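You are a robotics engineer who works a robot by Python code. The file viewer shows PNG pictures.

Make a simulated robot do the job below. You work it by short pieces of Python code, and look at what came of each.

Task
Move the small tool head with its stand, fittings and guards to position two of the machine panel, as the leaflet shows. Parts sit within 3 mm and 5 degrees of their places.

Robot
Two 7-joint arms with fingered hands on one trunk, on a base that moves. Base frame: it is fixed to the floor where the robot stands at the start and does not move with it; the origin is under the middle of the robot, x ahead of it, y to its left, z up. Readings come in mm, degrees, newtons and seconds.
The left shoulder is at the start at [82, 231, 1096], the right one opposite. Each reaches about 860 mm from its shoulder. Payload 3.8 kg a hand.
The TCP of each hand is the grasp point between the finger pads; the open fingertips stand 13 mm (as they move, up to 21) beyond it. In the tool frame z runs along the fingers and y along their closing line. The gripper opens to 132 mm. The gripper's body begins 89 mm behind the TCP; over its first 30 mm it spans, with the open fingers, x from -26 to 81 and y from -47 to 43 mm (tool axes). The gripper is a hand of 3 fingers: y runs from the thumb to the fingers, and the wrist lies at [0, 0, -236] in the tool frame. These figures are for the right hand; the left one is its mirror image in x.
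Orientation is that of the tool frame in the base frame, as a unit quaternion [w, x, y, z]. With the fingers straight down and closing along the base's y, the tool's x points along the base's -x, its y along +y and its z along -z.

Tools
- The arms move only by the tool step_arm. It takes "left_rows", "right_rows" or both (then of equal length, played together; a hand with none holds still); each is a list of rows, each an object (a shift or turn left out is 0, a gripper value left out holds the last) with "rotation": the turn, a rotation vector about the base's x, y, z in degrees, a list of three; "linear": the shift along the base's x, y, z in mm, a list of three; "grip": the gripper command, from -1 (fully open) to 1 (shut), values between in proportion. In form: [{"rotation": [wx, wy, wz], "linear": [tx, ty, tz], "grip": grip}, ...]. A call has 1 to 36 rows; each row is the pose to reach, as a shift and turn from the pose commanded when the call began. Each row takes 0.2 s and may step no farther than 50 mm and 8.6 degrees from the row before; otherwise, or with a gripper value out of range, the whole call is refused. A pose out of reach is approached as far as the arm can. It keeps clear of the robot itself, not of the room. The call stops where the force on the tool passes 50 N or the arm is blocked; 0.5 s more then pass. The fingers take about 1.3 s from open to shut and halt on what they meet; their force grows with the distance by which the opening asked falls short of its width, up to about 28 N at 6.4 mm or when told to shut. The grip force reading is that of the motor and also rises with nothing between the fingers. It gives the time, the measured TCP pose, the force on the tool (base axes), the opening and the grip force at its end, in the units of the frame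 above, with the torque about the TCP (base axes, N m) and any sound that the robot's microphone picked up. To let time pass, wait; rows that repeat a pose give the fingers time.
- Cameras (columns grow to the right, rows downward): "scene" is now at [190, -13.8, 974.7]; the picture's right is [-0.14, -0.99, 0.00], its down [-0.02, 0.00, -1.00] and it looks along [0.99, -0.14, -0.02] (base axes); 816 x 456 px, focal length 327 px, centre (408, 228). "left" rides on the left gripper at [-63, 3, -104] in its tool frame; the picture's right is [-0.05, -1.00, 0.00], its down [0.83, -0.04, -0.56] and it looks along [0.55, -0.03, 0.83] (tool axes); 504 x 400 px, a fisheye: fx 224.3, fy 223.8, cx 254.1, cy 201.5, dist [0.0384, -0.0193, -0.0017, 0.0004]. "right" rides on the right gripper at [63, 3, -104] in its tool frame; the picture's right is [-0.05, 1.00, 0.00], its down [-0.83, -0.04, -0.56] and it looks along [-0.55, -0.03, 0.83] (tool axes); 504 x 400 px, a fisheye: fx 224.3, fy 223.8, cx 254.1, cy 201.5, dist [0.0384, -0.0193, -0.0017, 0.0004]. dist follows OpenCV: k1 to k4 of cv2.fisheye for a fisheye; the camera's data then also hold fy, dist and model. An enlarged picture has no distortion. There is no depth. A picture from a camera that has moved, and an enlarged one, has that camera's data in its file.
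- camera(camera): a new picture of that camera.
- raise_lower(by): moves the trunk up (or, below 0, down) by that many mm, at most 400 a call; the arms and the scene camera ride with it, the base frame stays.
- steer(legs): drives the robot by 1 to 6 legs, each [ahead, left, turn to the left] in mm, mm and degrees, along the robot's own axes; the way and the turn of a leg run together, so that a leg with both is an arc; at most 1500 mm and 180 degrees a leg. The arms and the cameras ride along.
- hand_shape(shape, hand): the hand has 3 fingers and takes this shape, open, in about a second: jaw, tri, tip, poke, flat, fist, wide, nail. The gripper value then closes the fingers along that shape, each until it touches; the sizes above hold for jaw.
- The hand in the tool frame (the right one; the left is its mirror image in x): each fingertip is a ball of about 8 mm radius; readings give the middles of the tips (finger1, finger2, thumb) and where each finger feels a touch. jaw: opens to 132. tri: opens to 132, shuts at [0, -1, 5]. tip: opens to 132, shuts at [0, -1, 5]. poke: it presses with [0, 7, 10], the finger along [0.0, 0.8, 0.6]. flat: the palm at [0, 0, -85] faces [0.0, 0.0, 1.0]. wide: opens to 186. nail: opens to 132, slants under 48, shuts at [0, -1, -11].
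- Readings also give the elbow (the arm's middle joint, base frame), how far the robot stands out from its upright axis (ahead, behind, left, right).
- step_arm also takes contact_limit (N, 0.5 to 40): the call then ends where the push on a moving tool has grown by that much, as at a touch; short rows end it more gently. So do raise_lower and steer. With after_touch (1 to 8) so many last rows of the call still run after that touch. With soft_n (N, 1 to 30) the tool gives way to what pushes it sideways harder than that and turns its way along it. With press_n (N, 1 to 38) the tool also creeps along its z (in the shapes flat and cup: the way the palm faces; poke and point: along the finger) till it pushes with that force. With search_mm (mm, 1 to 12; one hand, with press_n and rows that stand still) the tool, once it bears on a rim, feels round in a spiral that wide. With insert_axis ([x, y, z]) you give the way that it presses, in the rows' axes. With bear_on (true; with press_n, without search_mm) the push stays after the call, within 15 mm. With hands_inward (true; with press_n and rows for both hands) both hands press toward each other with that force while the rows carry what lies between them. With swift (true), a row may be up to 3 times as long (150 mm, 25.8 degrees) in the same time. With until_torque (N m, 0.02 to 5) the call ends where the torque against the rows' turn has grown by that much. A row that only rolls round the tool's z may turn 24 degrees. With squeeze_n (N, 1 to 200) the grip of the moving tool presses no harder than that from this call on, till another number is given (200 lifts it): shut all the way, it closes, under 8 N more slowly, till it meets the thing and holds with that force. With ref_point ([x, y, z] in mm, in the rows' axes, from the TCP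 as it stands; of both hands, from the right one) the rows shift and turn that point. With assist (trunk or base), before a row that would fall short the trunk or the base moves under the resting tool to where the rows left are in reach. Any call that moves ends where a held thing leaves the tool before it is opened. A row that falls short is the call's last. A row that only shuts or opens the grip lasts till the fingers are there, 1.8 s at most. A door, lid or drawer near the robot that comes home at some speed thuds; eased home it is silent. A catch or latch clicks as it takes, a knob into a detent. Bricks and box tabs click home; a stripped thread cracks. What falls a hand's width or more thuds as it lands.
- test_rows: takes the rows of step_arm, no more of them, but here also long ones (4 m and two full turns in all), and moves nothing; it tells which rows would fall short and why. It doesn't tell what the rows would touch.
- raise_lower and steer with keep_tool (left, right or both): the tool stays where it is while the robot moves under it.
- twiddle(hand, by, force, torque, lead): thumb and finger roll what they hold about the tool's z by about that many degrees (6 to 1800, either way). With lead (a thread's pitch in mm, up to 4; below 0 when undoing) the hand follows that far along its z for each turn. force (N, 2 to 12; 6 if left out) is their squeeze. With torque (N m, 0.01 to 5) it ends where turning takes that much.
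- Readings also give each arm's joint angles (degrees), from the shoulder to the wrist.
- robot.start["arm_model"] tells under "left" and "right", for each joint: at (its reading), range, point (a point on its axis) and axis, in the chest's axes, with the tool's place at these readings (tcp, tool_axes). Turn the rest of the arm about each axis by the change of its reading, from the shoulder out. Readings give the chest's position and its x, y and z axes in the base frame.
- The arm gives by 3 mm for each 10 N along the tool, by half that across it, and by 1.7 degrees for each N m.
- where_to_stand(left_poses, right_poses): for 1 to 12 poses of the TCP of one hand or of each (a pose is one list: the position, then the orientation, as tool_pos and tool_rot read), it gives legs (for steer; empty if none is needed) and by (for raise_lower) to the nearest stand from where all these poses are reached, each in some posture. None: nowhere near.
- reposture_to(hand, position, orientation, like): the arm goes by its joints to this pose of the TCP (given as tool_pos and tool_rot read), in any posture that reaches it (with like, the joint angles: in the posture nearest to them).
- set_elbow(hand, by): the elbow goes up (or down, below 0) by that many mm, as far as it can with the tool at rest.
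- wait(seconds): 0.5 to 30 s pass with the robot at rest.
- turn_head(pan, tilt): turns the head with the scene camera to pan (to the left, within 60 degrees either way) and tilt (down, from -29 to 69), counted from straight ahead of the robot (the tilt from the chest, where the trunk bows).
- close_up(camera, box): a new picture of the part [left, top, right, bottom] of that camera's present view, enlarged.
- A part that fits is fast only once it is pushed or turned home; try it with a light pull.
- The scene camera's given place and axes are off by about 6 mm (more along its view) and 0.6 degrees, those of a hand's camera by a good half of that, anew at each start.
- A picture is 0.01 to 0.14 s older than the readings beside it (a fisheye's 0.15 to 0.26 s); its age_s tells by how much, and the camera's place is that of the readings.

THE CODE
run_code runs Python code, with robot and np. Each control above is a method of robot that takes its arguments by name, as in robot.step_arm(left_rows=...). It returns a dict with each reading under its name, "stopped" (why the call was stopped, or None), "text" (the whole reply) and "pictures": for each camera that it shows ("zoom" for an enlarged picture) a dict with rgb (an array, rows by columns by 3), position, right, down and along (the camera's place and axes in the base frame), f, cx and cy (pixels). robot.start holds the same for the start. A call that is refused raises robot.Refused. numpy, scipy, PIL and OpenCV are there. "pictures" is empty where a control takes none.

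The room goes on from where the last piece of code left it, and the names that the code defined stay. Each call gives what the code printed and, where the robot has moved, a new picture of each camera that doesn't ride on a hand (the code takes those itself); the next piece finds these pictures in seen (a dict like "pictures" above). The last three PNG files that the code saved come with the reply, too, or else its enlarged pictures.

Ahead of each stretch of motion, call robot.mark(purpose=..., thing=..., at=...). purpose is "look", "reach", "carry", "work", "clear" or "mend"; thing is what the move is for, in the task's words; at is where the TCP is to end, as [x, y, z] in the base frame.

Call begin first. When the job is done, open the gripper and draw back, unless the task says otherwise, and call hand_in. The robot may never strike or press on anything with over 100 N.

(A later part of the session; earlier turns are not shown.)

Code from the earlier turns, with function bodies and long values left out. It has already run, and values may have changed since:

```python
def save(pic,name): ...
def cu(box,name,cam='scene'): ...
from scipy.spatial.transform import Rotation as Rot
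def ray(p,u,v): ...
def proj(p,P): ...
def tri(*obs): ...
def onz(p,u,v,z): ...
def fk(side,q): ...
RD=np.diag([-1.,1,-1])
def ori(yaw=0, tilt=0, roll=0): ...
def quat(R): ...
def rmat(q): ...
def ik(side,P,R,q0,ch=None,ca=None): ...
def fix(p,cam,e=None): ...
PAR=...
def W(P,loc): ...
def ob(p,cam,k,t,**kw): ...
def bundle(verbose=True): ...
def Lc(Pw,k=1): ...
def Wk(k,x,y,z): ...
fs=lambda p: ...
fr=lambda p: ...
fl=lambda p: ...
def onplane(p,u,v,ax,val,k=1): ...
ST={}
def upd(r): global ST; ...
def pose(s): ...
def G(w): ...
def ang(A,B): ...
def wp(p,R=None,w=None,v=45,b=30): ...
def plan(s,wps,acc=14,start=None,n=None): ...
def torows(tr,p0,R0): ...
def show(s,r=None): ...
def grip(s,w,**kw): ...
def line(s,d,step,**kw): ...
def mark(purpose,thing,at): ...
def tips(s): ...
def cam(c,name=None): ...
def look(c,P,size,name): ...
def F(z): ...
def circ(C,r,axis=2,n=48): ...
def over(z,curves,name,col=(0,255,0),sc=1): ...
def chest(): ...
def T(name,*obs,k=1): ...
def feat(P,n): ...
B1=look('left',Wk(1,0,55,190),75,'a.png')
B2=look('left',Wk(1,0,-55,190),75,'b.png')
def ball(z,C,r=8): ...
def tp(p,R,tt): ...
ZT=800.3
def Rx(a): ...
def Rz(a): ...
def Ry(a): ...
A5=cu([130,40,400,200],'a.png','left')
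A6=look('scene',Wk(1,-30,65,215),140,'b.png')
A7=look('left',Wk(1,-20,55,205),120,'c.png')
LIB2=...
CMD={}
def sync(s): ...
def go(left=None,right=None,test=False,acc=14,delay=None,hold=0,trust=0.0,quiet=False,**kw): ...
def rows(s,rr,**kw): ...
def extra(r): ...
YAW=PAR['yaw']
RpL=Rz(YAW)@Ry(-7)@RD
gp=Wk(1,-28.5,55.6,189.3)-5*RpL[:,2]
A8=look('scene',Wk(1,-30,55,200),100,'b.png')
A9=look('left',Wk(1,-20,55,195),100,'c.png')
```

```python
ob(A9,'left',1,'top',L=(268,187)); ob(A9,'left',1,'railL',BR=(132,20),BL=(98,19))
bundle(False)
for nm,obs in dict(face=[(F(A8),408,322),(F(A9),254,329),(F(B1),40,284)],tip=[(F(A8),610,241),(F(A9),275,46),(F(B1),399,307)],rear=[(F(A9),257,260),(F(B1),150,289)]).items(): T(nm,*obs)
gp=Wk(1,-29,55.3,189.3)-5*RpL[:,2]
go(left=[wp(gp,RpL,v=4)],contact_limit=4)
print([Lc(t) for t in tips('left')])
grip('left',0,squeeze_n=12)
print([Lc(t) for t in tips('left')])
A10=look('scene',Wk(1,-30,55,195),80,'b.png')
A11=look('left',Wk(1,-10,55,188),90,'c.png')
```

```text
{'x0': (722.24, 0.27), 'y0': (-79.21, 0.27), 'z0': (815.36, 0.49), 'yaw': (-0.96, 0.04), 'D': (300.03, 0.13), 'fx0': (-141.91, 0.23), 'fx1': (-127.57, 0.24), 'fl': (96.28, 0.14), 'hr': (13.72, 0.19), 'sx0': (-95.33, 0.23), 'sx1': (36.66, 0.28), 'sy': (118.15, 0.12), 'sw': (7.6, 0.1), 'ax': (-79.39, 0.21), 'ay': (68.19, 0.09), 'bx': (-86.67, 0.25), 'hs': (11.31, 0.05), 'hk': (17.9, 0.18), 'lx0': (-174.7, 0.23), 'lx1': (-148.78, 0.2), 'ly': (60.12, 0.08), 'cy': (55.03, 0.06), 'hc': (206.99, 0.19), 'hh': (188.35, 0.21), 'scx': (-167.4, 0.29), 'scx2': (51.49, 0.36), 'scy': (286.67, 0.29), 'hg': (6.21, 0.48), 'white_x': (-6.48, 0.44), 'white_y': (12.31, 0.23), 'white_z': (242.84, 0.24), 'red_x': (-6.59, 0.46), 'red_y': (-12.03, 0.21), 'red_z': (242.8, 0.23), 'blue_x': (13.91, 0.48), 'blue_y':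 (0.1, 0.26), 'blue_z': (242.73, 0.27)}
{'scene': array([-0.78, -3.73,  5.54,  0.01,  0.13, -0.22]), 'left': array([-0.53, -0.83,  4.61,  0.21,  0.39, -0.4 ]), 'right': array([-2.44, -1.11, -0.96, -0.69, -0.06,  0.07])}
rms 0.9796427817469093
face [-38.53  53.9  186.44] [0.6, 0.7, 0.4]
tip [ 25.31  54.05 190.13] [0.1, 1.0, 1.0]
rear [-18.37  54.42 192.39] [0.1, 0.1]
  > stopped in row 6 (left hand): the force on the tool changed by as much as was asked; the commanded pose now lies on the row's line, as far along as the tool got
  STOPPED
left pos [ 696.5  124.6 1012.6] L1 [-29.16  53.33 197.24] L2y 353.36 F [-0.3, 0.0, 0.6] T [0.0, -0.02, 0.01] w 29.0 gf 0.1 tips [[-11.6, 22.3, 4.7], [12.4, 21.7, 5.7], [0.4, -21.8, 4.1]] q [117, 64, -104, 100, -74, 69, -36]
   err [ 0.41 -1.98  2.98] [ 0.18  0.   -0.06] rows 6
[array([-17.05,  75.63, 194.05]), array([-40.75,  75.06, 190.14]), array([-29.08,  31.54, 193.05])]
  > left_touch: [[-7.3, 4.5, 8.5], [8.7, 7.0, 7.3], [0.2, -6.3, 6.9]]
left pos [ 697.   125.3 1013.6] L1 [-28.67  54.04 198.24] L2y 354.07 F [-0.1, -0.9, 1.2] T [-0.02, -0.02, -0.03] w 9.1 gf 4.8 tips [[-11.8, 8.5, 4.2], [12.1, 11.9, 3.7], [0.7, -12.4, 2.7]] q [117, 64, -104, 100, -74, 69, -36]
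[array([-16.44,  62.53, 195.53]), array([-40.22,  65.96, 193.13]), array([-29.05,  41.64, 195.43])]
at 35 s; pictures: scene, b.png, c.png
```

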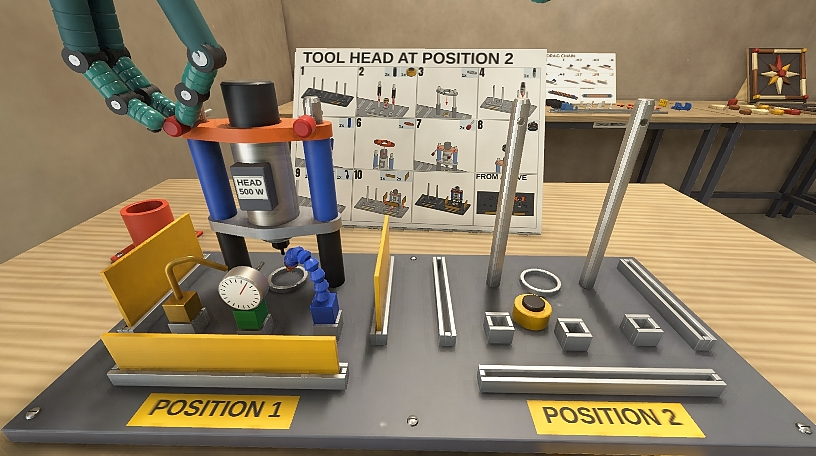

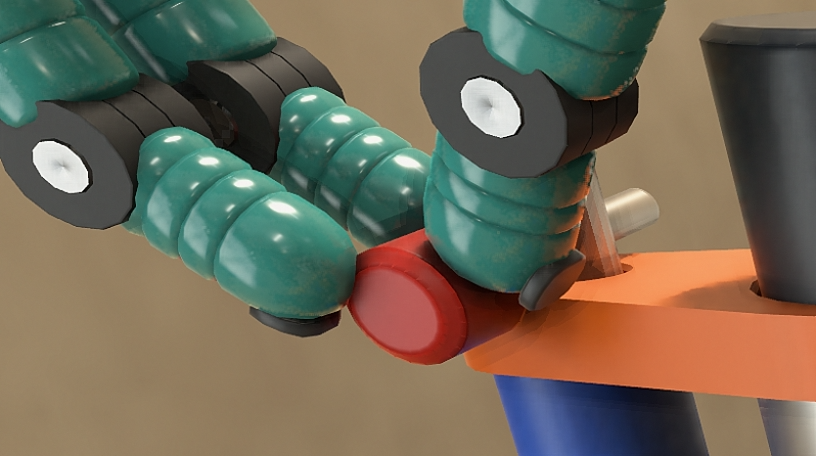

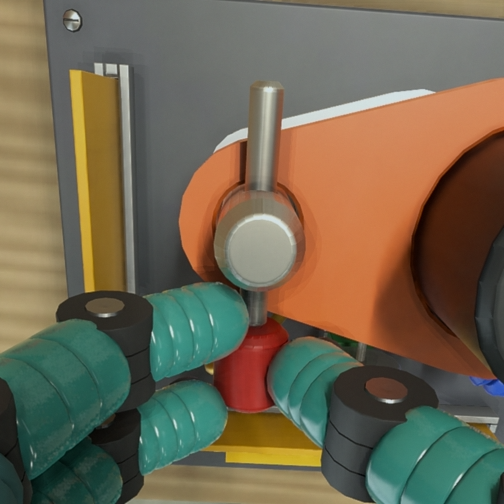

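```python
def show(s,r=None):
    r=ST if r is None else r
    p,R=np.array(r[s+'_tool_pos']),rmat(r[s+'_tool_rot'])
    print(s,'t',r['time'],'pos',p,'L1',Lc(p,1),'L2y %.2f'%Lc(p,2)[1],'F',r[s+'_ft_force'],'T',r[s+'_ft_torque'],'w',r[s+'_grip_width'],'gf',r[s+'_gripper_force'],'tips',r[s+'_fingertips'],'q',np.round(r[s+'_joint angles']).astype(int).tolist(),'chest',r['chest position'])
EX=np.array([np.cos(np.radians(YAW)),np.sin(np.radians(YAW)),0]);EY=np.array([-EX[1],EX[0],0]);EZ=np.array([0,0,1.])
sync('left')
mark('mend','left locking pin',Wk(1,-37,55,193))
go(left=[wp(CMD['left'][0]-8*EX,v=4)],contact_limit=6)
grip('left',26)
A10=look('scene',Wk(1,-30,55,195),80,'b.png')
A11=look('left',Wk(1,-10,55,188),90,'c.png')
print([Lc(t) for t in tips('left')])
```

```text
> left_touch: [[-9.0, 6.1, 8.4], -, [0.0, -6.7, 8.0]]
left t 35.6 pos [ 691.8  124.6 1015.5] L1 [-33.86  53.25 200.14] L2y 353.28 F [3.7, 0.4, 4.3] T [-0.01, -0.1, 0.03] w 8.1 gf 4.3 tips [[-12.4, 10.5, 4.9], [11.7, 8.4, 4.4], [0.7, -12.4, 2.7]] q [117, 65, -104, 102, -74, 69, -35] chest [188.1, -73.7, 1175.7]
   err [ 2.8  -0.83  1.9 ] [-0.   -0.23 -0.  ] rows 3
left t 37.6 pos [ 690.8  126.  1015.6] L1 [-34.88  54.63 200.24] L2y 354.66 F [-0.4, -0.4, 0.6] T [-0.02, 0.03, 0.03] w 26.5 gf 0.0 tips [[-11.8, 19.8, 5.4], [12.5, 19.5, 4.9], [-0.1, -20.4, 4.2]] q [117, 65, -104, 102, -74, 69, -35] chest [187.9, -73.6, 1175.7]
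[array([-22.48,  74.43, 196.43]), array([-46.65,  74.16, 193.87]), array([-34.28,  34.24, 196.02])]
at 38 s; pictures: scene, b.png, c.png
```

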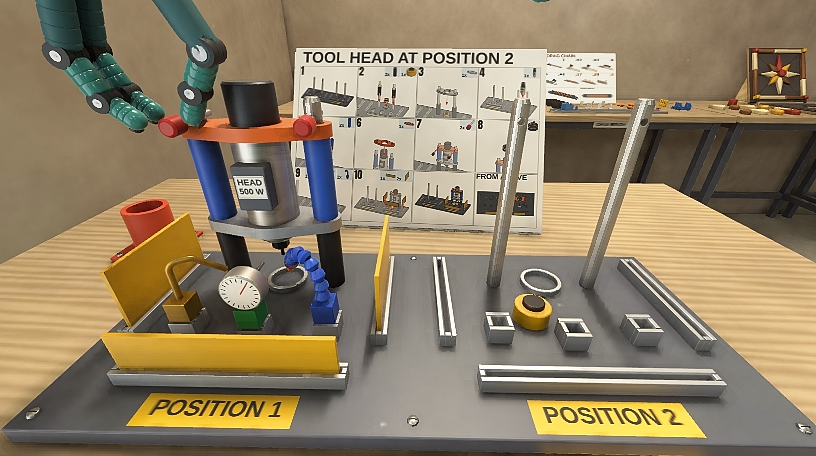

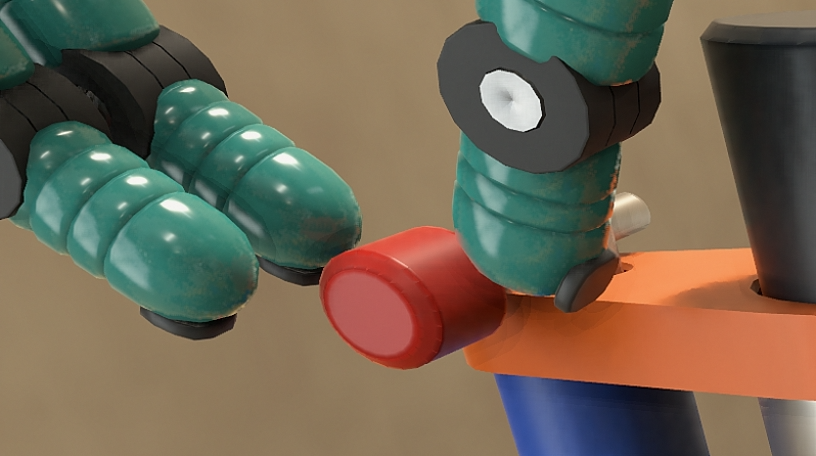

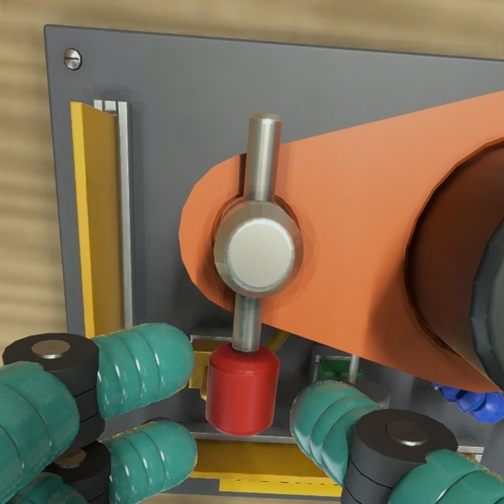

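```python
print('col',onplane(F(A11),259,254,2,207),'tip',onplane(F(A11),265,118,2,190),'rear',onplane(F(A11),246,349,2,187))
fc=T('face',(F(A10),371,311),(F(A11),241,423))
hc=Lc(fc)+[10,0.2,0.5];print(hc)
gp=Wk(1,hc[0]-0.5,hc[1]+0.3,hc[2]+1.5)-5*RpL[:,2]
CMD['left']=(pose('left')[0]+[-1,0,-1],CMD['left'][1])
go(left=[wp(gp,RpL,v=3)],contact_limit=4,hold=1)
print([Lc(t) for t in tips('left')])
A10=look('scene',Wk(1,-30,55,195),80,'b.png')
A11=look('left',Wk(1,-10,55,188),90,'c.png')
```

```text
col [ -0.67  54.49 207.  ] tip [ 20.62  54.44 190.  ] rear [-23.58  54.93 187.  ]
face [-42.03  55.16 186.51] [0.3, 0.3]
[-32.03  55.36 187.01]
left t 38.6 pos [ 691.6  126.8 1007.3] L1 [-34.1   55.44 191.94] L2y 355.48 F [-0.1, 0.5, -0.5] T [0.0, 0.01, 0.03] w 24.9 gf 0.1 tips [[-11.8, 19.8, 5.4], [12.5, 19.5, 4.9], [-0.2, -22.1, 4.4]] q [116, 65, -104, 102, -75, 69, -36] chest [188.0, -73.7, 1175.7]
   err [-0.96 -0.2  -1.53] [0.17 0.35 0.17] rows 4
[array([-21.81,  75.29, 188.  ]), array([-46.  ,  74.93, 185.68]), array([-33.32,  33.36, 187.53])]
at 39 s; pictures: scene, b.png, c.png
```

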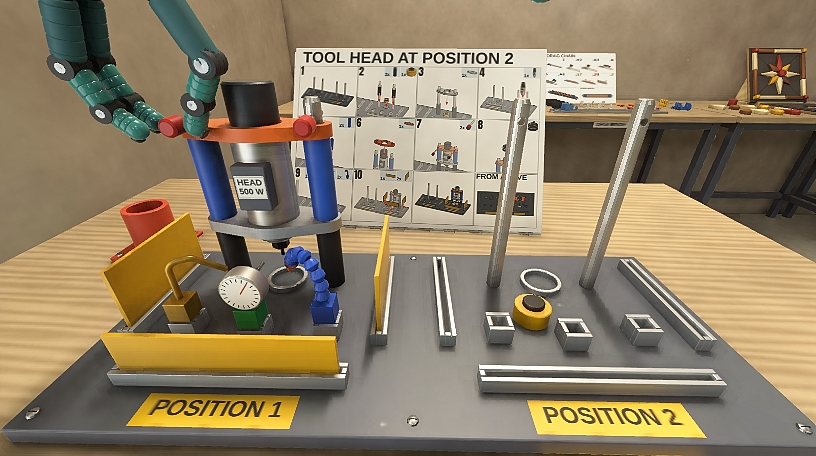

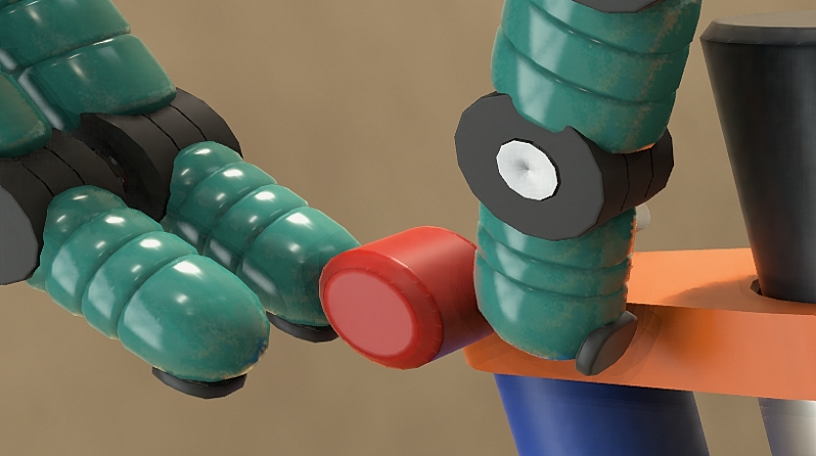

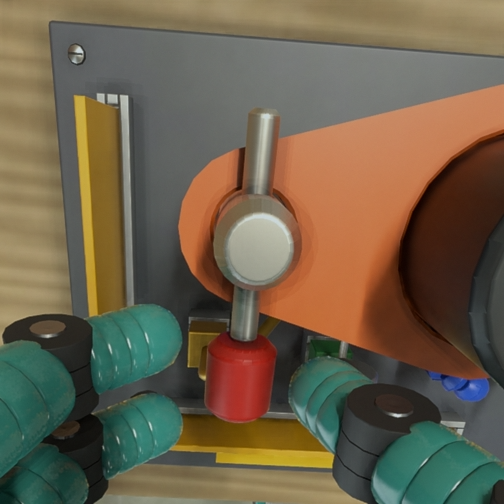

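```python
grip('left',0,squeeze_n=12)
print([Lc(t) for t in tips('left')])
A10=look('scene',Wk(1,-30,55,195),80,'b.png')
A11=look('left',Wk(1,-10,55,188),90,'c.png')
```

```text
> left_touch: [[-9.7, 7.8, 6.5], [7.0, 5.8, 4.8], [0.0, -8.7, 5.3]]
left t 39.9 pos [ 691.4  126.8 1007.5] L1 [-34.3   55.44 192.14] L2y 355.47 F [0.5, 0.7, 0.3] T [-0.01, -0.02, 0.02] w 11.6 gf 5.7 tips [[-12.5, 14.4, 4.8], [11.2, 11.7, 5.7], [-0.3, -15.6, 3.8]] q [116, 65, -104, 102, -75, 69, -36] chest [187.9, -73.7, 1175.7]
[array([-21.37,  69.89, 188.86]), array([-44.8 ,  67.13, 185.21]), array([-33.51,  39.85, 188.35])]
at 40 s; pictures: scene, b.png, c.png
```

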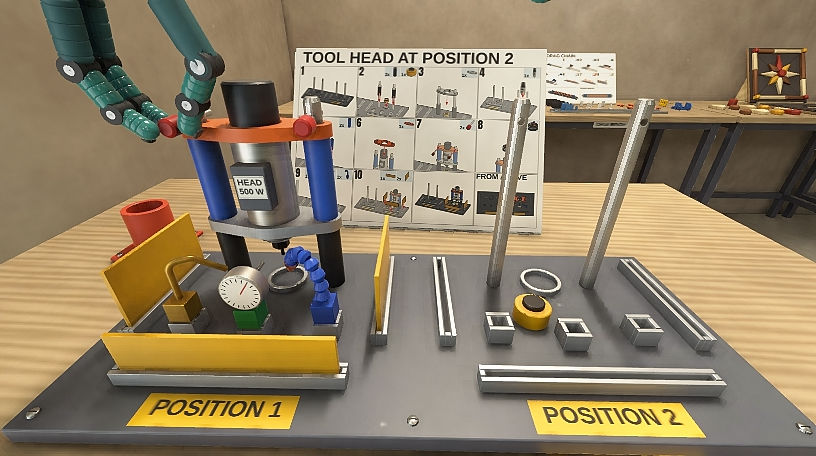

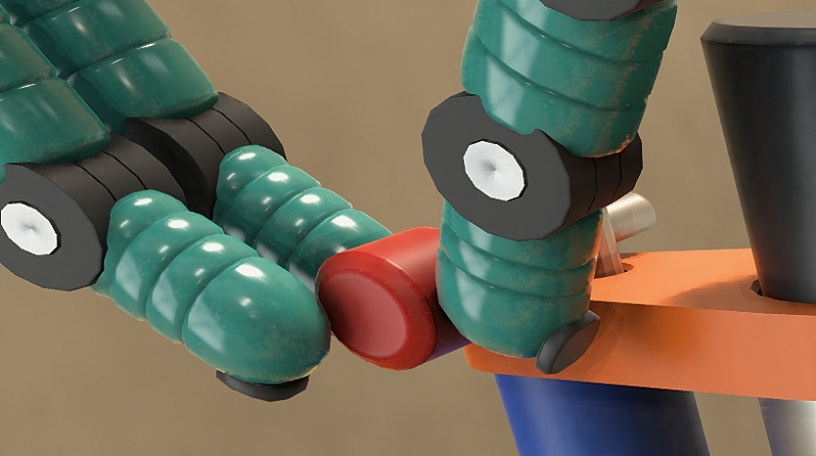

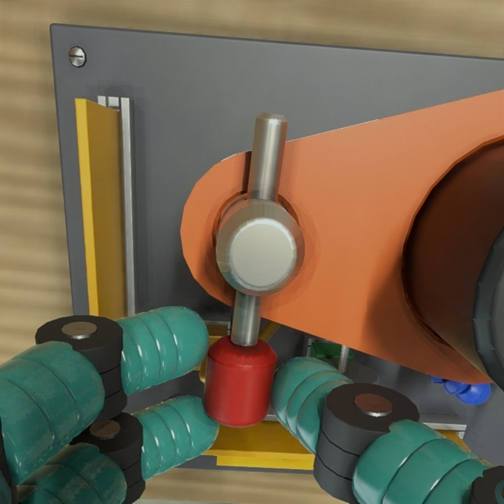

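```python
mark('work','left locking pin',CMD['left'][0]-42*EX)
go(left=[wp(CMD['left'][0]-42*EX+[0,0,0.3],v=5)],contact_limit=8)
print([Lc(t) for t in tips('left')])
A10=look('scene',Wk(1,-50,55,195),90,'b.png')
A11=look('left',Wk(1,-45,55,188),100,'c.png')
```

```text
> left_touch: [[-10.2, 7.2, 5.5], [4.9, 5.2, 3.7], [-3.0, -7.0, 4.8]]
left t 42.1 pos [ 648.   127.4 1007.4] L1 [-77.7   55.31 192.04] L2y 355.34 F [-0.8, -0.3, -0.2] T [-0.02, 0.02, -0.02] w 9.8 gf 8.5 tips [[-11.7, 11.3, 4.4], [11.9, 6.9, 3.9], [-0.1, -13.2, 3.9]] q [118, 69, -104, 112, -77, 69, -29] chest [187.8, -73.6, 1175.7]
   err [-2.57 -0.31 -1.73] [0.17 0.23 0.06] rows 9
[array([-65.58,  66.63, 189.08]), array([-89.07,  62.22, 186.78]), array([-77.13,  42.12, 188.14])]
at 42 s; pictures: scene, b.png, c.png
```

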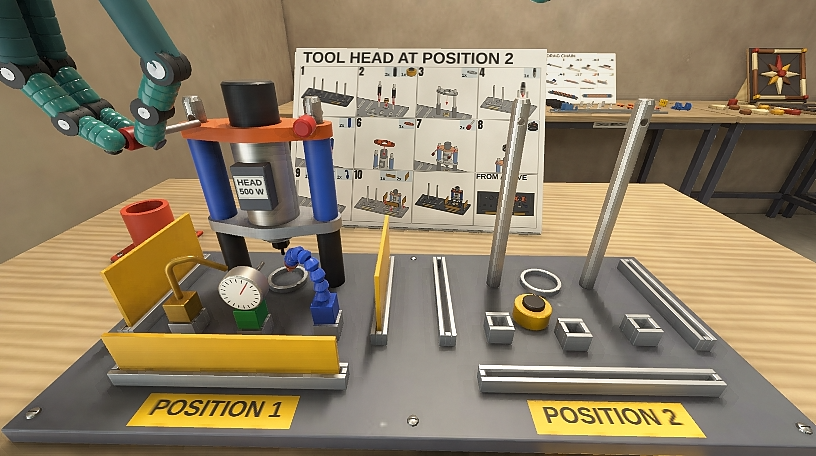

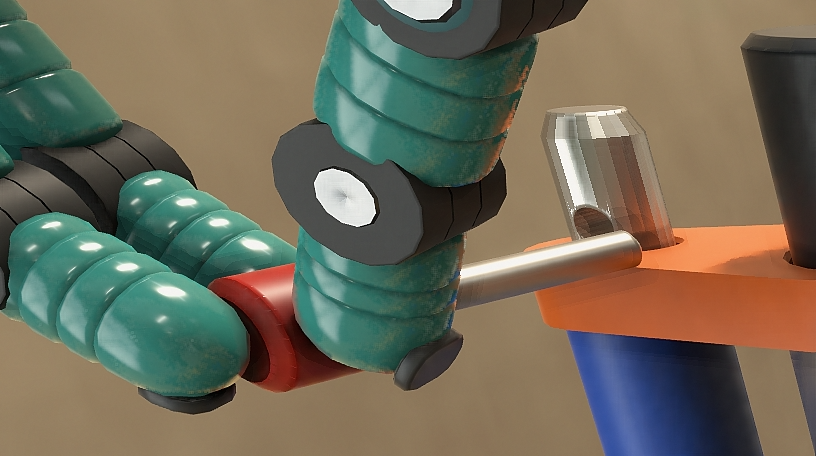

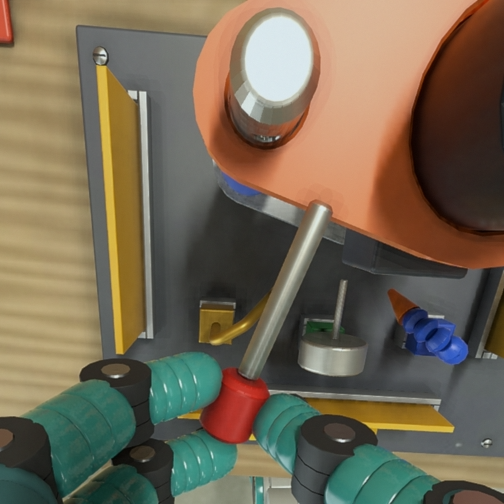

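```python
tipP=T('tip',(F(A10),631,249),(F(A11),320,208))
facP=T('face',(F(A10),245,335),(F(A11),226,433))
ax=(tipP-facP)/np.linalg.norm(tipP-facP);print('len',np.linalg.norm(tipP-facP),'yaw',np.degrees(np.arctan2(ax[1],ax[0]))-YAW,'pitch',np.degrees(np.arcsin(ax[2])))
p,R=pose('left');PINL=dict(tip=R.T@(tipP-p),face=R.T@(facP-p));print(PINL)
nrm=np.cross([0,0,1],ax);nrm/=np.linalg.norm(nrm)
for t in tips('left'): print((t-facP)@ax,(t-facP)@nrm,(t-facP)@np.cross(ax,nrm))
Rk=Rot.from_rotvec(np.radians(np.degrees(np.arcsin(ax[2]))+4)*nrm).as_matrix()@Rot.from_rotvec(np.radians(5)*ax).as_matrix()@R
hcT=R.T@(facP+10*ax-p)
tgt=np.array([548,285,ZT+8])-Rk@hcT;print(tgt,[ (tgt+Rk@np.array(t))[2]-ZT for t in ST['left_fingertips']])
mark('carry','left locking pin',tgt)
go(left=[wp(p-14*EX+[0,4,3],v=12,b=8),wp((590,240,985),v=35,b=50),wp(tgt+[0,0,70],Rk,v=35,b=30),wp(tgt+[0,0,12],v=20)])
A12=look('left',pose('left')[0]+[15,0,-5],110,'c.png')
```

```text
tip [-22.81  39.71 187.55] [0.2, 0.2]
face [-82.27  58.52 186.67] [0.0, 0.0]
len 62.361340717674295 yaw -17.55017479506522 pitch 0.8068047813680679
{'tip': array([-53.97, -15.66,  10.88]), 'face': array([5.16, 3.19, 4.8 ])}
13.499117266031487 12.770087403883089 2.2206768406635256
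-7.596018344385825 1.4755533093214523 0.22098857373560826
9.860950355631928 -14.081915195904893 1.3297795889809645
[543.3  284.32 813.74] [np.float64(11.073026814171044), np.float64(9.575337242863725), np.float64(8.10686195030587)]
  > left_touch: [[-10.5, 6.7, 5.7], [5.3, 4.9, 4.4], [-1.8, -7.3, 4.9]]
left t 45.2 pos [542.  284.9 823.2] L1 [-186.34  211.01    7.84] L2y 511.04 F [-0.5, -0.1, 0.3] T [-0.03, -0.01, 0.0] w 9.5 gf 8.3 tips [[-11.7, 11.3, 4.4], [11.9, 6.9, 3.9], [-0.1, -13.2, 3.9]] q [96, 84, -119, 124, -108, 54, -27] chest [185.4, -72.9, 1178.1]
   err [-1.3   0.58 -2.54] [-0.15  0.29  0.18] rows 13
at 45 s; pictures: scene, c.png
```

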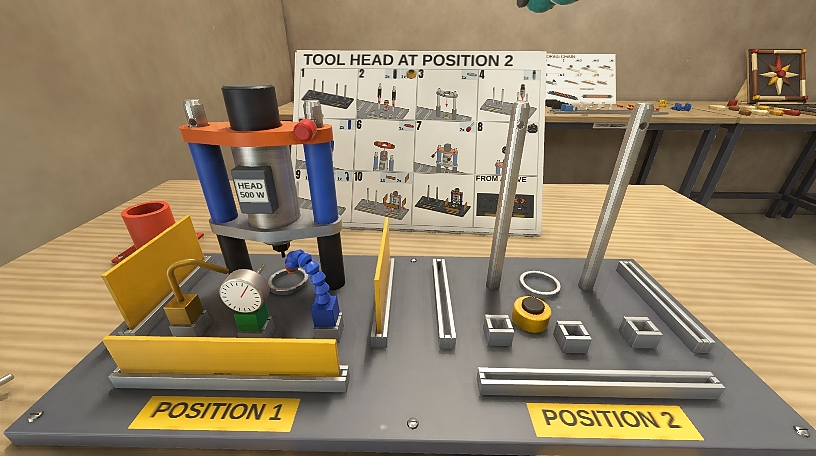

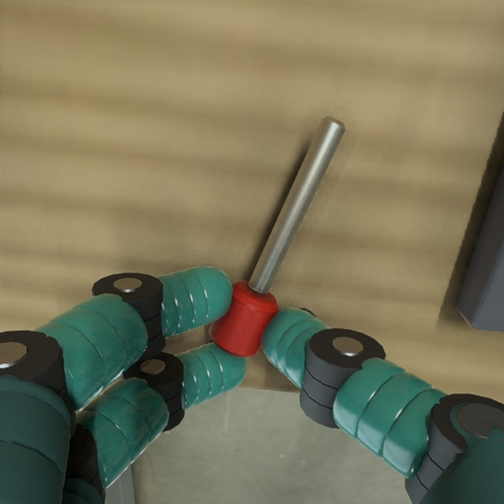

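```python
r=line('left',[0,0,-13],1.5,contact_limit=2.5)
PINLpark=pose('left')
A13=look('left',pose('left')[0]+[15,0,-5],110,'b.png')
mark('clear','left locking pin',pose('left')[0]+[0,0,60])
rows('left',[dict(grip=G(14)),dict(grip=G(28))])
A14=look('left',pose('left')[0]+[15,0,-5],110,'c.png')
```

```text
> left_touch: [[-9.8, 7.1, 6.0], [5.1, 4.0, 4.0], [-1.7, -7.4, 6.4]]
  > stopped in row 9 (left hand): the force on the tool changed by as much as was asked; the commanded pose now lies on the row's line, as far along as the tool got
  STOPPED
left t 47.4 pos [541.1 285.2 815.3] L1 [-187.24  211.29   -0.06] L2y 511.32 F [-0.6, -0.3, 0.7] T [-0.01, -0.01, 0.04] w 9.5 gf 10.9 tips [[-11.7, 11.3, 4.4], [11.9, 6.9, 3.9], [-0.1, -13.2, 3.9]] q [94, 83, -119, 124, -110, 53, -26] chest [185.5, -72.9, 1178.1]
  > left_touch: [-, -, [5.5, -28.5, 14.0]]
left t 49.1 pos [542.1 284.4 816.1] L1 [-186.23  210.51    0.74] L2y 510.54 F [-1.0, 1.2, 5.6] T [-0.13, 0.01, -0.01] w 32.6 gf 0.0 tips [[-11.4, 22.5, 4.1], [12.0, 21.3, 4.8], [-0.7, -26.6, 4.7]] q [95, 84, -119, 124, -109, 53, -27] chest [185.2, -72.9, 1178.1]
at 49 s; pictures: scene, b.png, c.png
```

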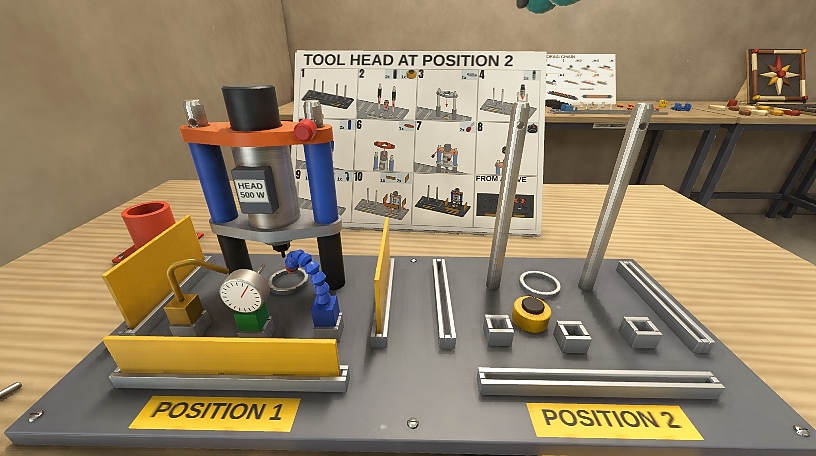

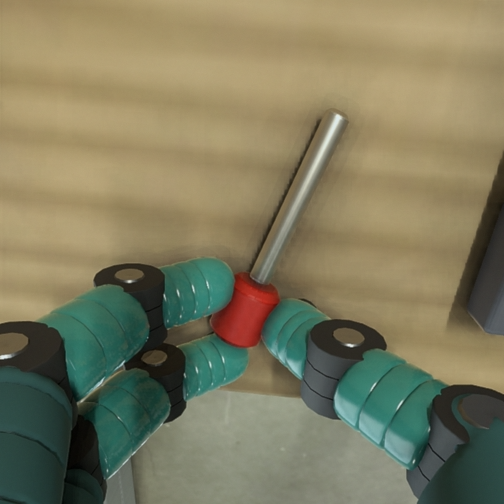

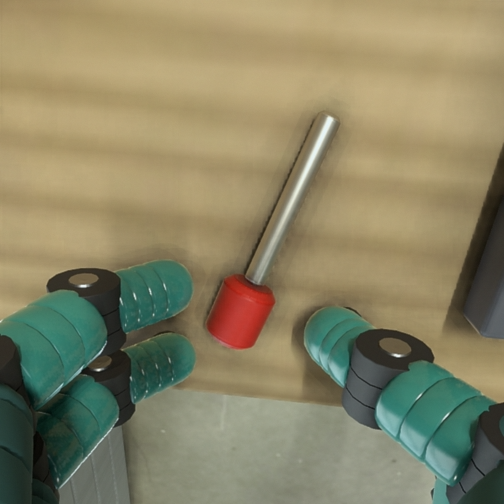

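```python
pt=onz(F(A14),326,118,ZT+3);pf=onz(F(A14),230,340,ZT+8);print('parked pin L',pt,pf)
r=upd(robot.hand_shape(shape='tip',hand='right'));extra(r);show('right')
sync('right');CMD['left']=(PINLpark[0]+[0,0,0.3],CMD['left'][1])
RpR=Rz(YAW)@Ry(-7)@Rx(25)@Rz(18)@RD
FACE_T=np.array([5.4,3.0,6.0])
gpR=Wk(1,-38.6,-55.2,186.5)-RpR@FACE_T
print([Lc(gpR+RpR@np.array(t)) for t in [(-11.7,11.3,4.4),(11.9,6.9,4.4),(0,-13.2,4),(-11.7,20,4.4)]])
Rc=ori(0,0,90+YAW)
p=CMD['left'][0]
mark('reach','right locking pin',gpR)
kw=dict(left=[wp(p+[0,0,60],b=30,v=30),wp((660,280,1020),Rz(50)@RD,b=80),wp((700,250,1080),Rc)],right=[wp(gpR-100*RpR[:,2]+[-25,0,0],RpR,27,b=50),wp(gpR-25*RpR[:,2],v=20)])
go(**kw,test=True)
go(**kw,hold=1)
print([Lc(t) for t in tips('right')])
B4=look('scene',Wk(1,-30,-55,200),100,'a.png')
B5=look('right',Wk(1,-20,-55,190),130,'b.png')
B6=look('left',Wk(1,-20,-20,200),200,'c.png')
```

```text
parked pin L [596.2  268.87 803.3 ] [536.64 289.61 808.3 ]
  > left_touch: [-, -, [4.5, -27.9, 15.6]]
right t 50.0 pos [ 545.3 -197.9 1088. ] L1 [-174.91 -271.67  272.64] L2y 28.36 F [0.2, -0.7, -1.4] T [-0.01, 0.02, 0.02] w 132.0 gf 0.0 tips [[11.4, 74.1, 4.1], [-12.1, 73.8, 4.5], [0.5, -75.6, 3.4]] q [89, 54, -45, 120, 105, -110, -2] chest [185.2, -73.1, 1178.1]
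[array([-25.86, -43.93, 195.14]), array([-46.2 , -54.33, 187.75]), array([-28.05, -68.5 , 183.77]), array([-28.95, -36.43, 198.28])]
17 rows: every row is in reach
left fingertips at the last pose, as now bent (base frame): [[679.0, 262.0, 1074.0], [679.0, 238.0, 1074.0], [726.0, 249.0, 1074.0]]
right fingertips at the last pose, as now bent (base frame): [[653.0, 66.0, 1050.0], [675.0, 72.0, 1056.0], [715.0, -61.0, 999.0]]
left t 53.9 pos [ 700.9  248.9 1078.4] L1 [-26.85 177.68 263.04] L2y 477.72 F [0.7, -0.4, 0.2] T [0.0, -0.01, -0.01] w 28.1 gf 0.1 tips [[-11.4, 22.5, 4.1], [12.0, 21.3, 4.8], [0.0, -24.1, 3.9]] q [121, 73, -109, 85, -63, 83, 28] chest [186.7, -72.8, 1177.8]
   err [ 0.9 -1.1 -1.6] [-0.16  0.49 -0.17] rows 18
right t 53.9 pos [ 689.3    2.8 1029.8] L1 [-34.31 -68.58 214.44] L2y 231.46 F [-0.2, -0.5, 0.0] T [0.01, -0.02, 0.01] w 26.3 gf 0.1 tips [[12.1, 21.3, 6.5], [-11.3, 21.5, 5.9], [-0.5, -23.1, 4.0]] q [90, 33, -57, 89, 86, -78, -36] chest [186.7, -72.8, 1177.8]
   err [ 1.65  0.77 -0.19] [ 0.2  -0.08  0.2 ] rows 18
[array([-52.46, -50.92, 213.35]), array([-30.91, -44.39, 219.76]), array([-25.11, -86.58, 202.57])]
at 54 s; pictures: scene, a.png, b.png, c.png
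```

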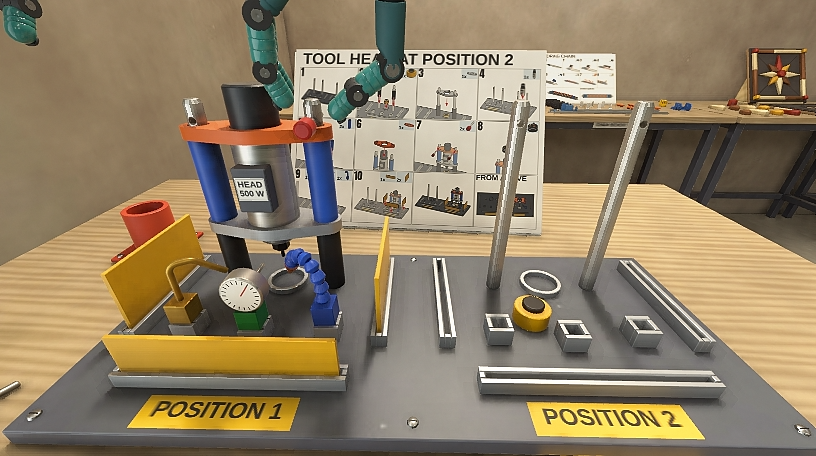

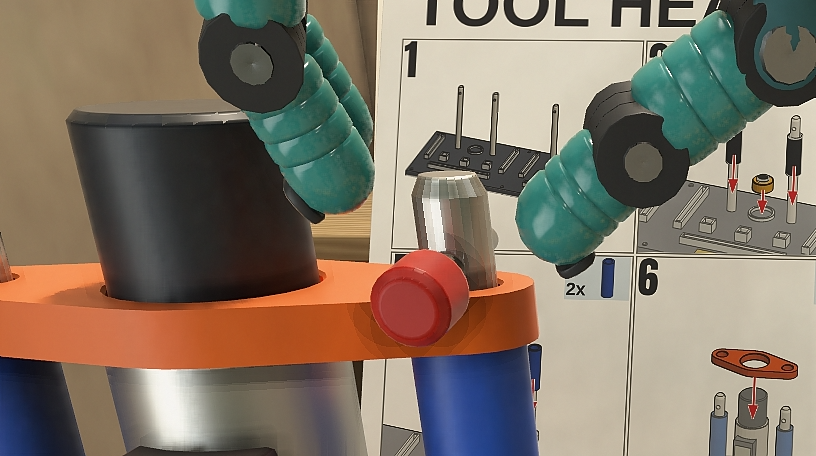

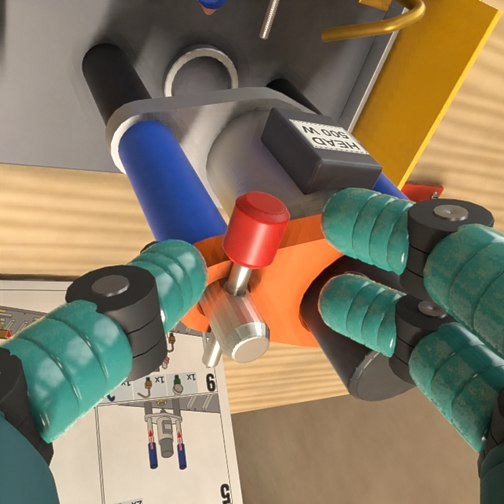

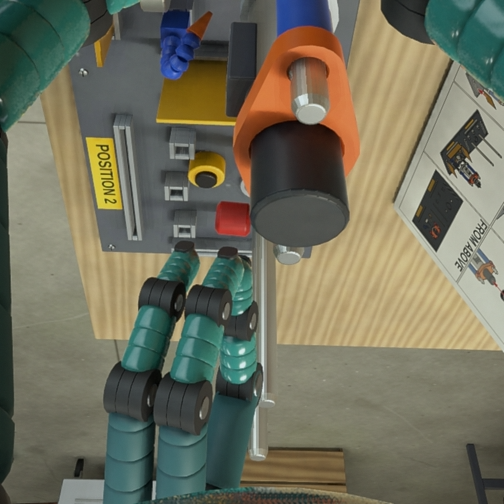

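```python
ob(B5,'right',1,'top',R=(249,349)); ob(B5,'right',1,'ring',M=(201,84)); ob(B4,'scene',1,'top',R=(448,174))
ob(B6,'left',1,'top',L=(311,112),R=(290,257)); ob(B6,'left',2,'label',FL=(85,136),BL=(115,137),FR=(96,208),BR=(121,208)); ob(B6,'left',0,'screw',FM=(84,72),FR=(112,247))
bundle()
fc=T('face',(F(B4),409,301),(F(B5),262,207));T('tip',(F(B5),210,361),(F(B2),427,268))
gpR=Wk(1,-38.6,Lc(fc)[1],186.5)-RpR@FACE_T
go(right=[wp(gpR-[0.7,0.3,0],RpR,v=4)],contact_limit=3,hold=1)
print([Lc(t) for t in tips('right')])
B4=look('scene',Wk(1,-30,-55,195),80,'a.png')
B5=look('right',Wk(1,-20,-55,190),100,'b.png')
```

```text
{'x0': (722.06, 0.28), 'y0': (-79.38, 0.26), 'z0': (814.98, 0.46), 'yaw': (-0.97, 0.03), 'D': (299.95, 0.13), 'fx0': (-141.9, 0.23), 'fx1': (-127.61, 0.24), 'fl': (96.28, 0.14), 'hr': (13.69, 0.18), 'sx0': (-95.33, 0.22), 'sx1': (36.63, 0.28), 'sy': (118.15, 0.12), 'sw': (7.6, 0.1), 'ax': (-79.37, 0.2), 'ay': (68.19, 0.09), 'bx': (-86.65, 0.24), 'hs': (11.31, 0.05), 'hk': (17.85, 0.18), 'lx0': (-174.72, 0.23), 'lx1': (-148.78, 0.2), 'ly': (60.1, 0.08), 'cy': (55.04, 0.06), 'hc': (206.89, 0.18), 'hh': (188.27, 0.2), 'scx': (-167.38, 0.27), 'scx2': (51.49, 0.36), 'scy': (286.66, 0.29), 'hg': (5.82, 0.49), 'white_x': (-6.37, 0.42), 'white_y': (12.32, 0.23), 'white_z': (242.73, 0.23), 'red_x': (-6.5, 0.43), 'red_y': (-12.05, 0.2), 'red_z': (242.71, 0.22), 'blue_x': (14.17, 0.47), 'blue_y': (0.07, 0.24), 'blue_z': (242.63, 0.27)}
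{'scene': array([-0.65, -3.27,  5.66,  0.01,  0.14, -0.22]), 'left': array([-0.59, -0.83,  4.29,  0.15,  0.42, -0.43]), 'right': array([-1.74, -0.63, -0.72, -0.57, -0.17,  0.05])}
rms 1.022363522107319
left [ 353.   96. 1434.] (2, 'label', 'FR') [-5.26 -0.37]
scene [ 401.  -73. 1058.] (1, 'front', 'FR') [-3.76 -0.81]
right [ 288. -121. 1089.] (2, 'sockL', 'FL') [-1.53  2.09]
right [ 288. -121. 1089.] (2, 'sockR', 'FL') [-2.12 -1.42]
right [ 288. -121. 1089.] (0, 'screw', 'FM') [0.73 3.05]
left [ 724.  137. 1194.] (1, 'pt', 'white') [0.32 2.52]
left [ 761.  198. 1129.] (1, 'top', 'L') [-0.51 -3.  ]
left [ 747.  130. 1142.] (1, 'top', 'L') [-4.62  1.14]
left [ 747.  130. 1142.] (1, 'railL', 'BR') [2.14 1.49]
right [ 617.  -55. 1108.] (1, 'ring', 'M') [1.88 4.21]
left [ 699.  314. 1181.] (2, 'label', 'FR') [ 3.   -0.45]
face [-37.61 -55.68 187.57] [0.4, 0.4]
tip [ 26.02 -55.1  190.14] [0.7, 0.7]
right t 55.6 pos [ 690.7   11.8 1006.9] L1 [-32.9  -59.34 191.92] L2y 240.61 F [-0.3, 0.0, -0.5] T [0.03, 0.02, 0.0] w 26.3 gf 0.0 tips [[12.1, 21.3, 6.5], [-11.3, 21.5, 5.9], [-0.5, -23.1, 4.0]] q [88, 31, -59, 88, 84, -76, -36] chest [186.6, -72.8, 1177.8]
   err [ 0.98  0.24 -0.22] [0.3  0.05 0.23] rows 8
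[array([-51.06, -41.69, 190.9 ]), array([-29.5 , -35.16, 197.27]), array([-23.71, -77.32, 179.99])]
at 56 s; pictures: scene, a.png, b.png
```

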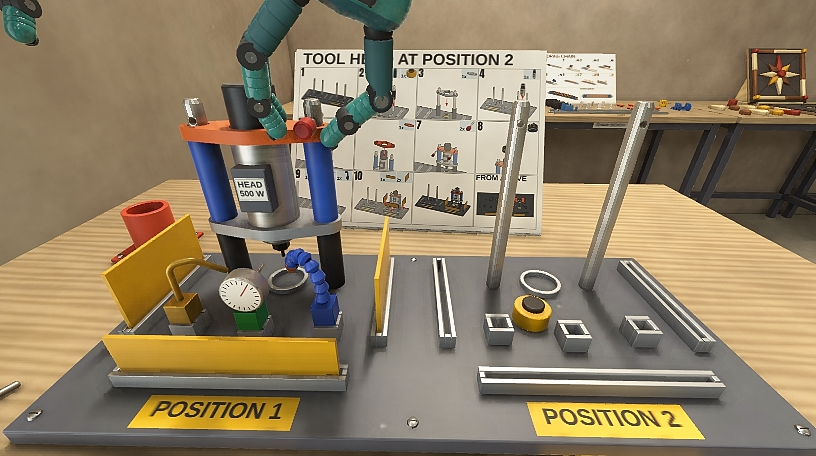

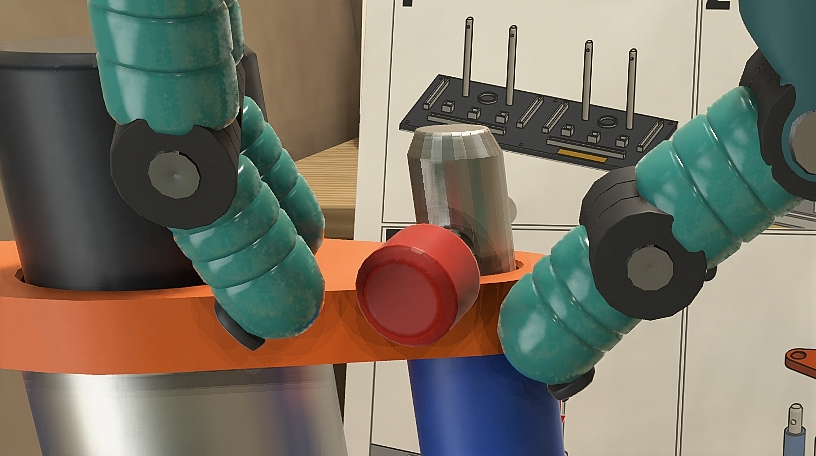

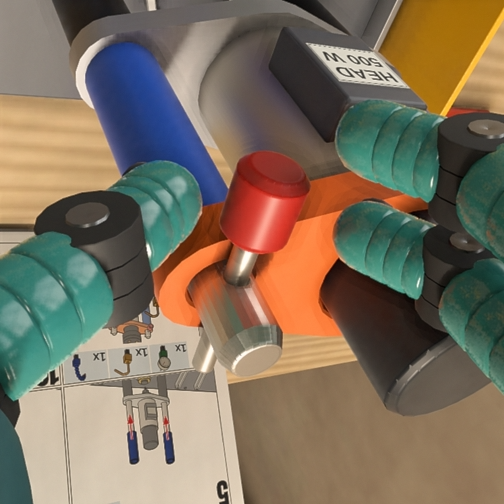

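```python
grip('right',0,squeeze_n=12)
print([Lc(t) for t in tips('right')])
B4=look('scene',Wk(1,-30,-55,195),80,'a.png')
B5=look('right',Wk(1,-20,-55,190),100,'b.png')
```

```text
> right_touch: [[5.3, 2.9, 5.4], [-9.3, 7.0, 7.5], [-3.5, -7.3, 5.2]]
right t 56.9 pos [ 690.9   11.5 1007.2] L1 [-32.69 -59.64 192.22] L2y 240.31 F [0.1, -1.7, 0.2] T [0.0, -0.01, 0.0] w 5.2 gf 9.1 tips [[11.7, 6.9, 3.6], [-11.9, 13.0, 6.5], [-0.1, -12.4, 3.5]] q [88, 31, -59, 88, 84, -76, -36] chest [186.6, -72.8, 1177.8]
[array([-45.61, -55.45, 188.6 ]), array([-25.58, -42.35, 194.06]), array([-27.78, -68.78, 184.58])]
at 57 s; pictures: scene, a.png, b.png
```

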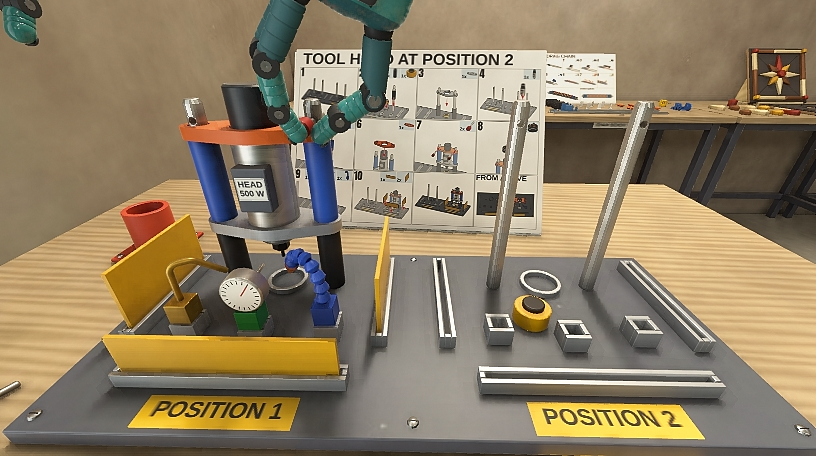

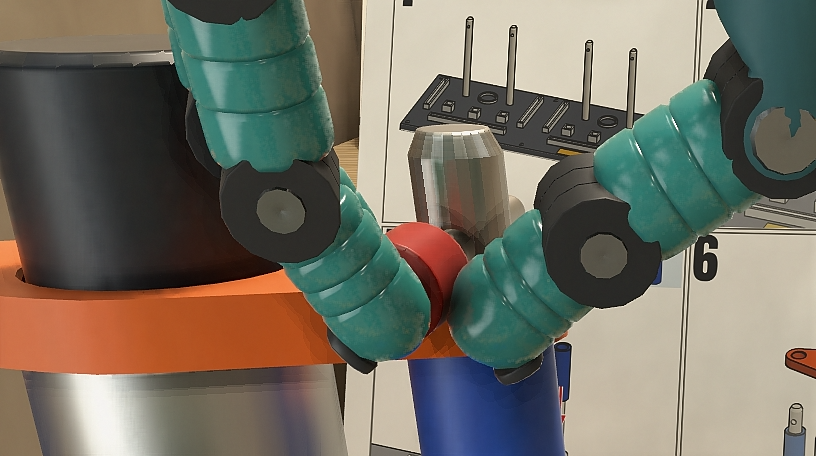

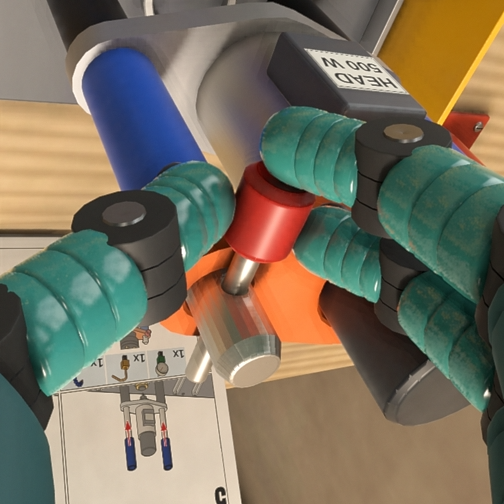

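```python
PINRg=pose('right')
mark('work','right locking pin',CMD['right'][0]-48*EX)
go(right=[wp(CMD['right'][0]-48*EX+[0,0.5,-0.3],v=5)],contact_limit=8)
print([Lc(t) for t in tips('right')])
B7=look('scene',Wk(1,-50,-55,195),90,'a.png')
B8=look('right',Wk(1,-45,-55,188),100,'b.png')
B9=look('left',Wk(1,-45,-55,188),110,'c.png')
```

```text
> right_touch: [[6.4, 2.8, 5.2], [-9.0, 7.8, 6.6], [-3.2, -6.5, 4.2]]
right t 59.3 pos [ 643.    13.8 1006.6] L1 [-80.63 -58.15 191.62] L2y 241.81 F [-0.7, 1.1, 0.2] T [0.03, 0.02, 0.03] w 5.0 gf 8.5 tips [[11.7, 6.9, 3.6], [-11.9, 13.0, 6.5], [-0.1, -12.4, 3.5]] q [87, 33, -59, 99, 82, -76, -27] chest [186.6, -72.8, 1177.8]
   err [ 1.28  0.93 -0.22] [ 0.22 -0.04 -0.02] rows 10
[array([-93.54, -53.93, 188.01]), array([-73.48, -40.87, 193.46]), array([-75.74, -67.3 , 183.98])]
at 59 s; pictures: scene, a.png, b.png, c.png
```

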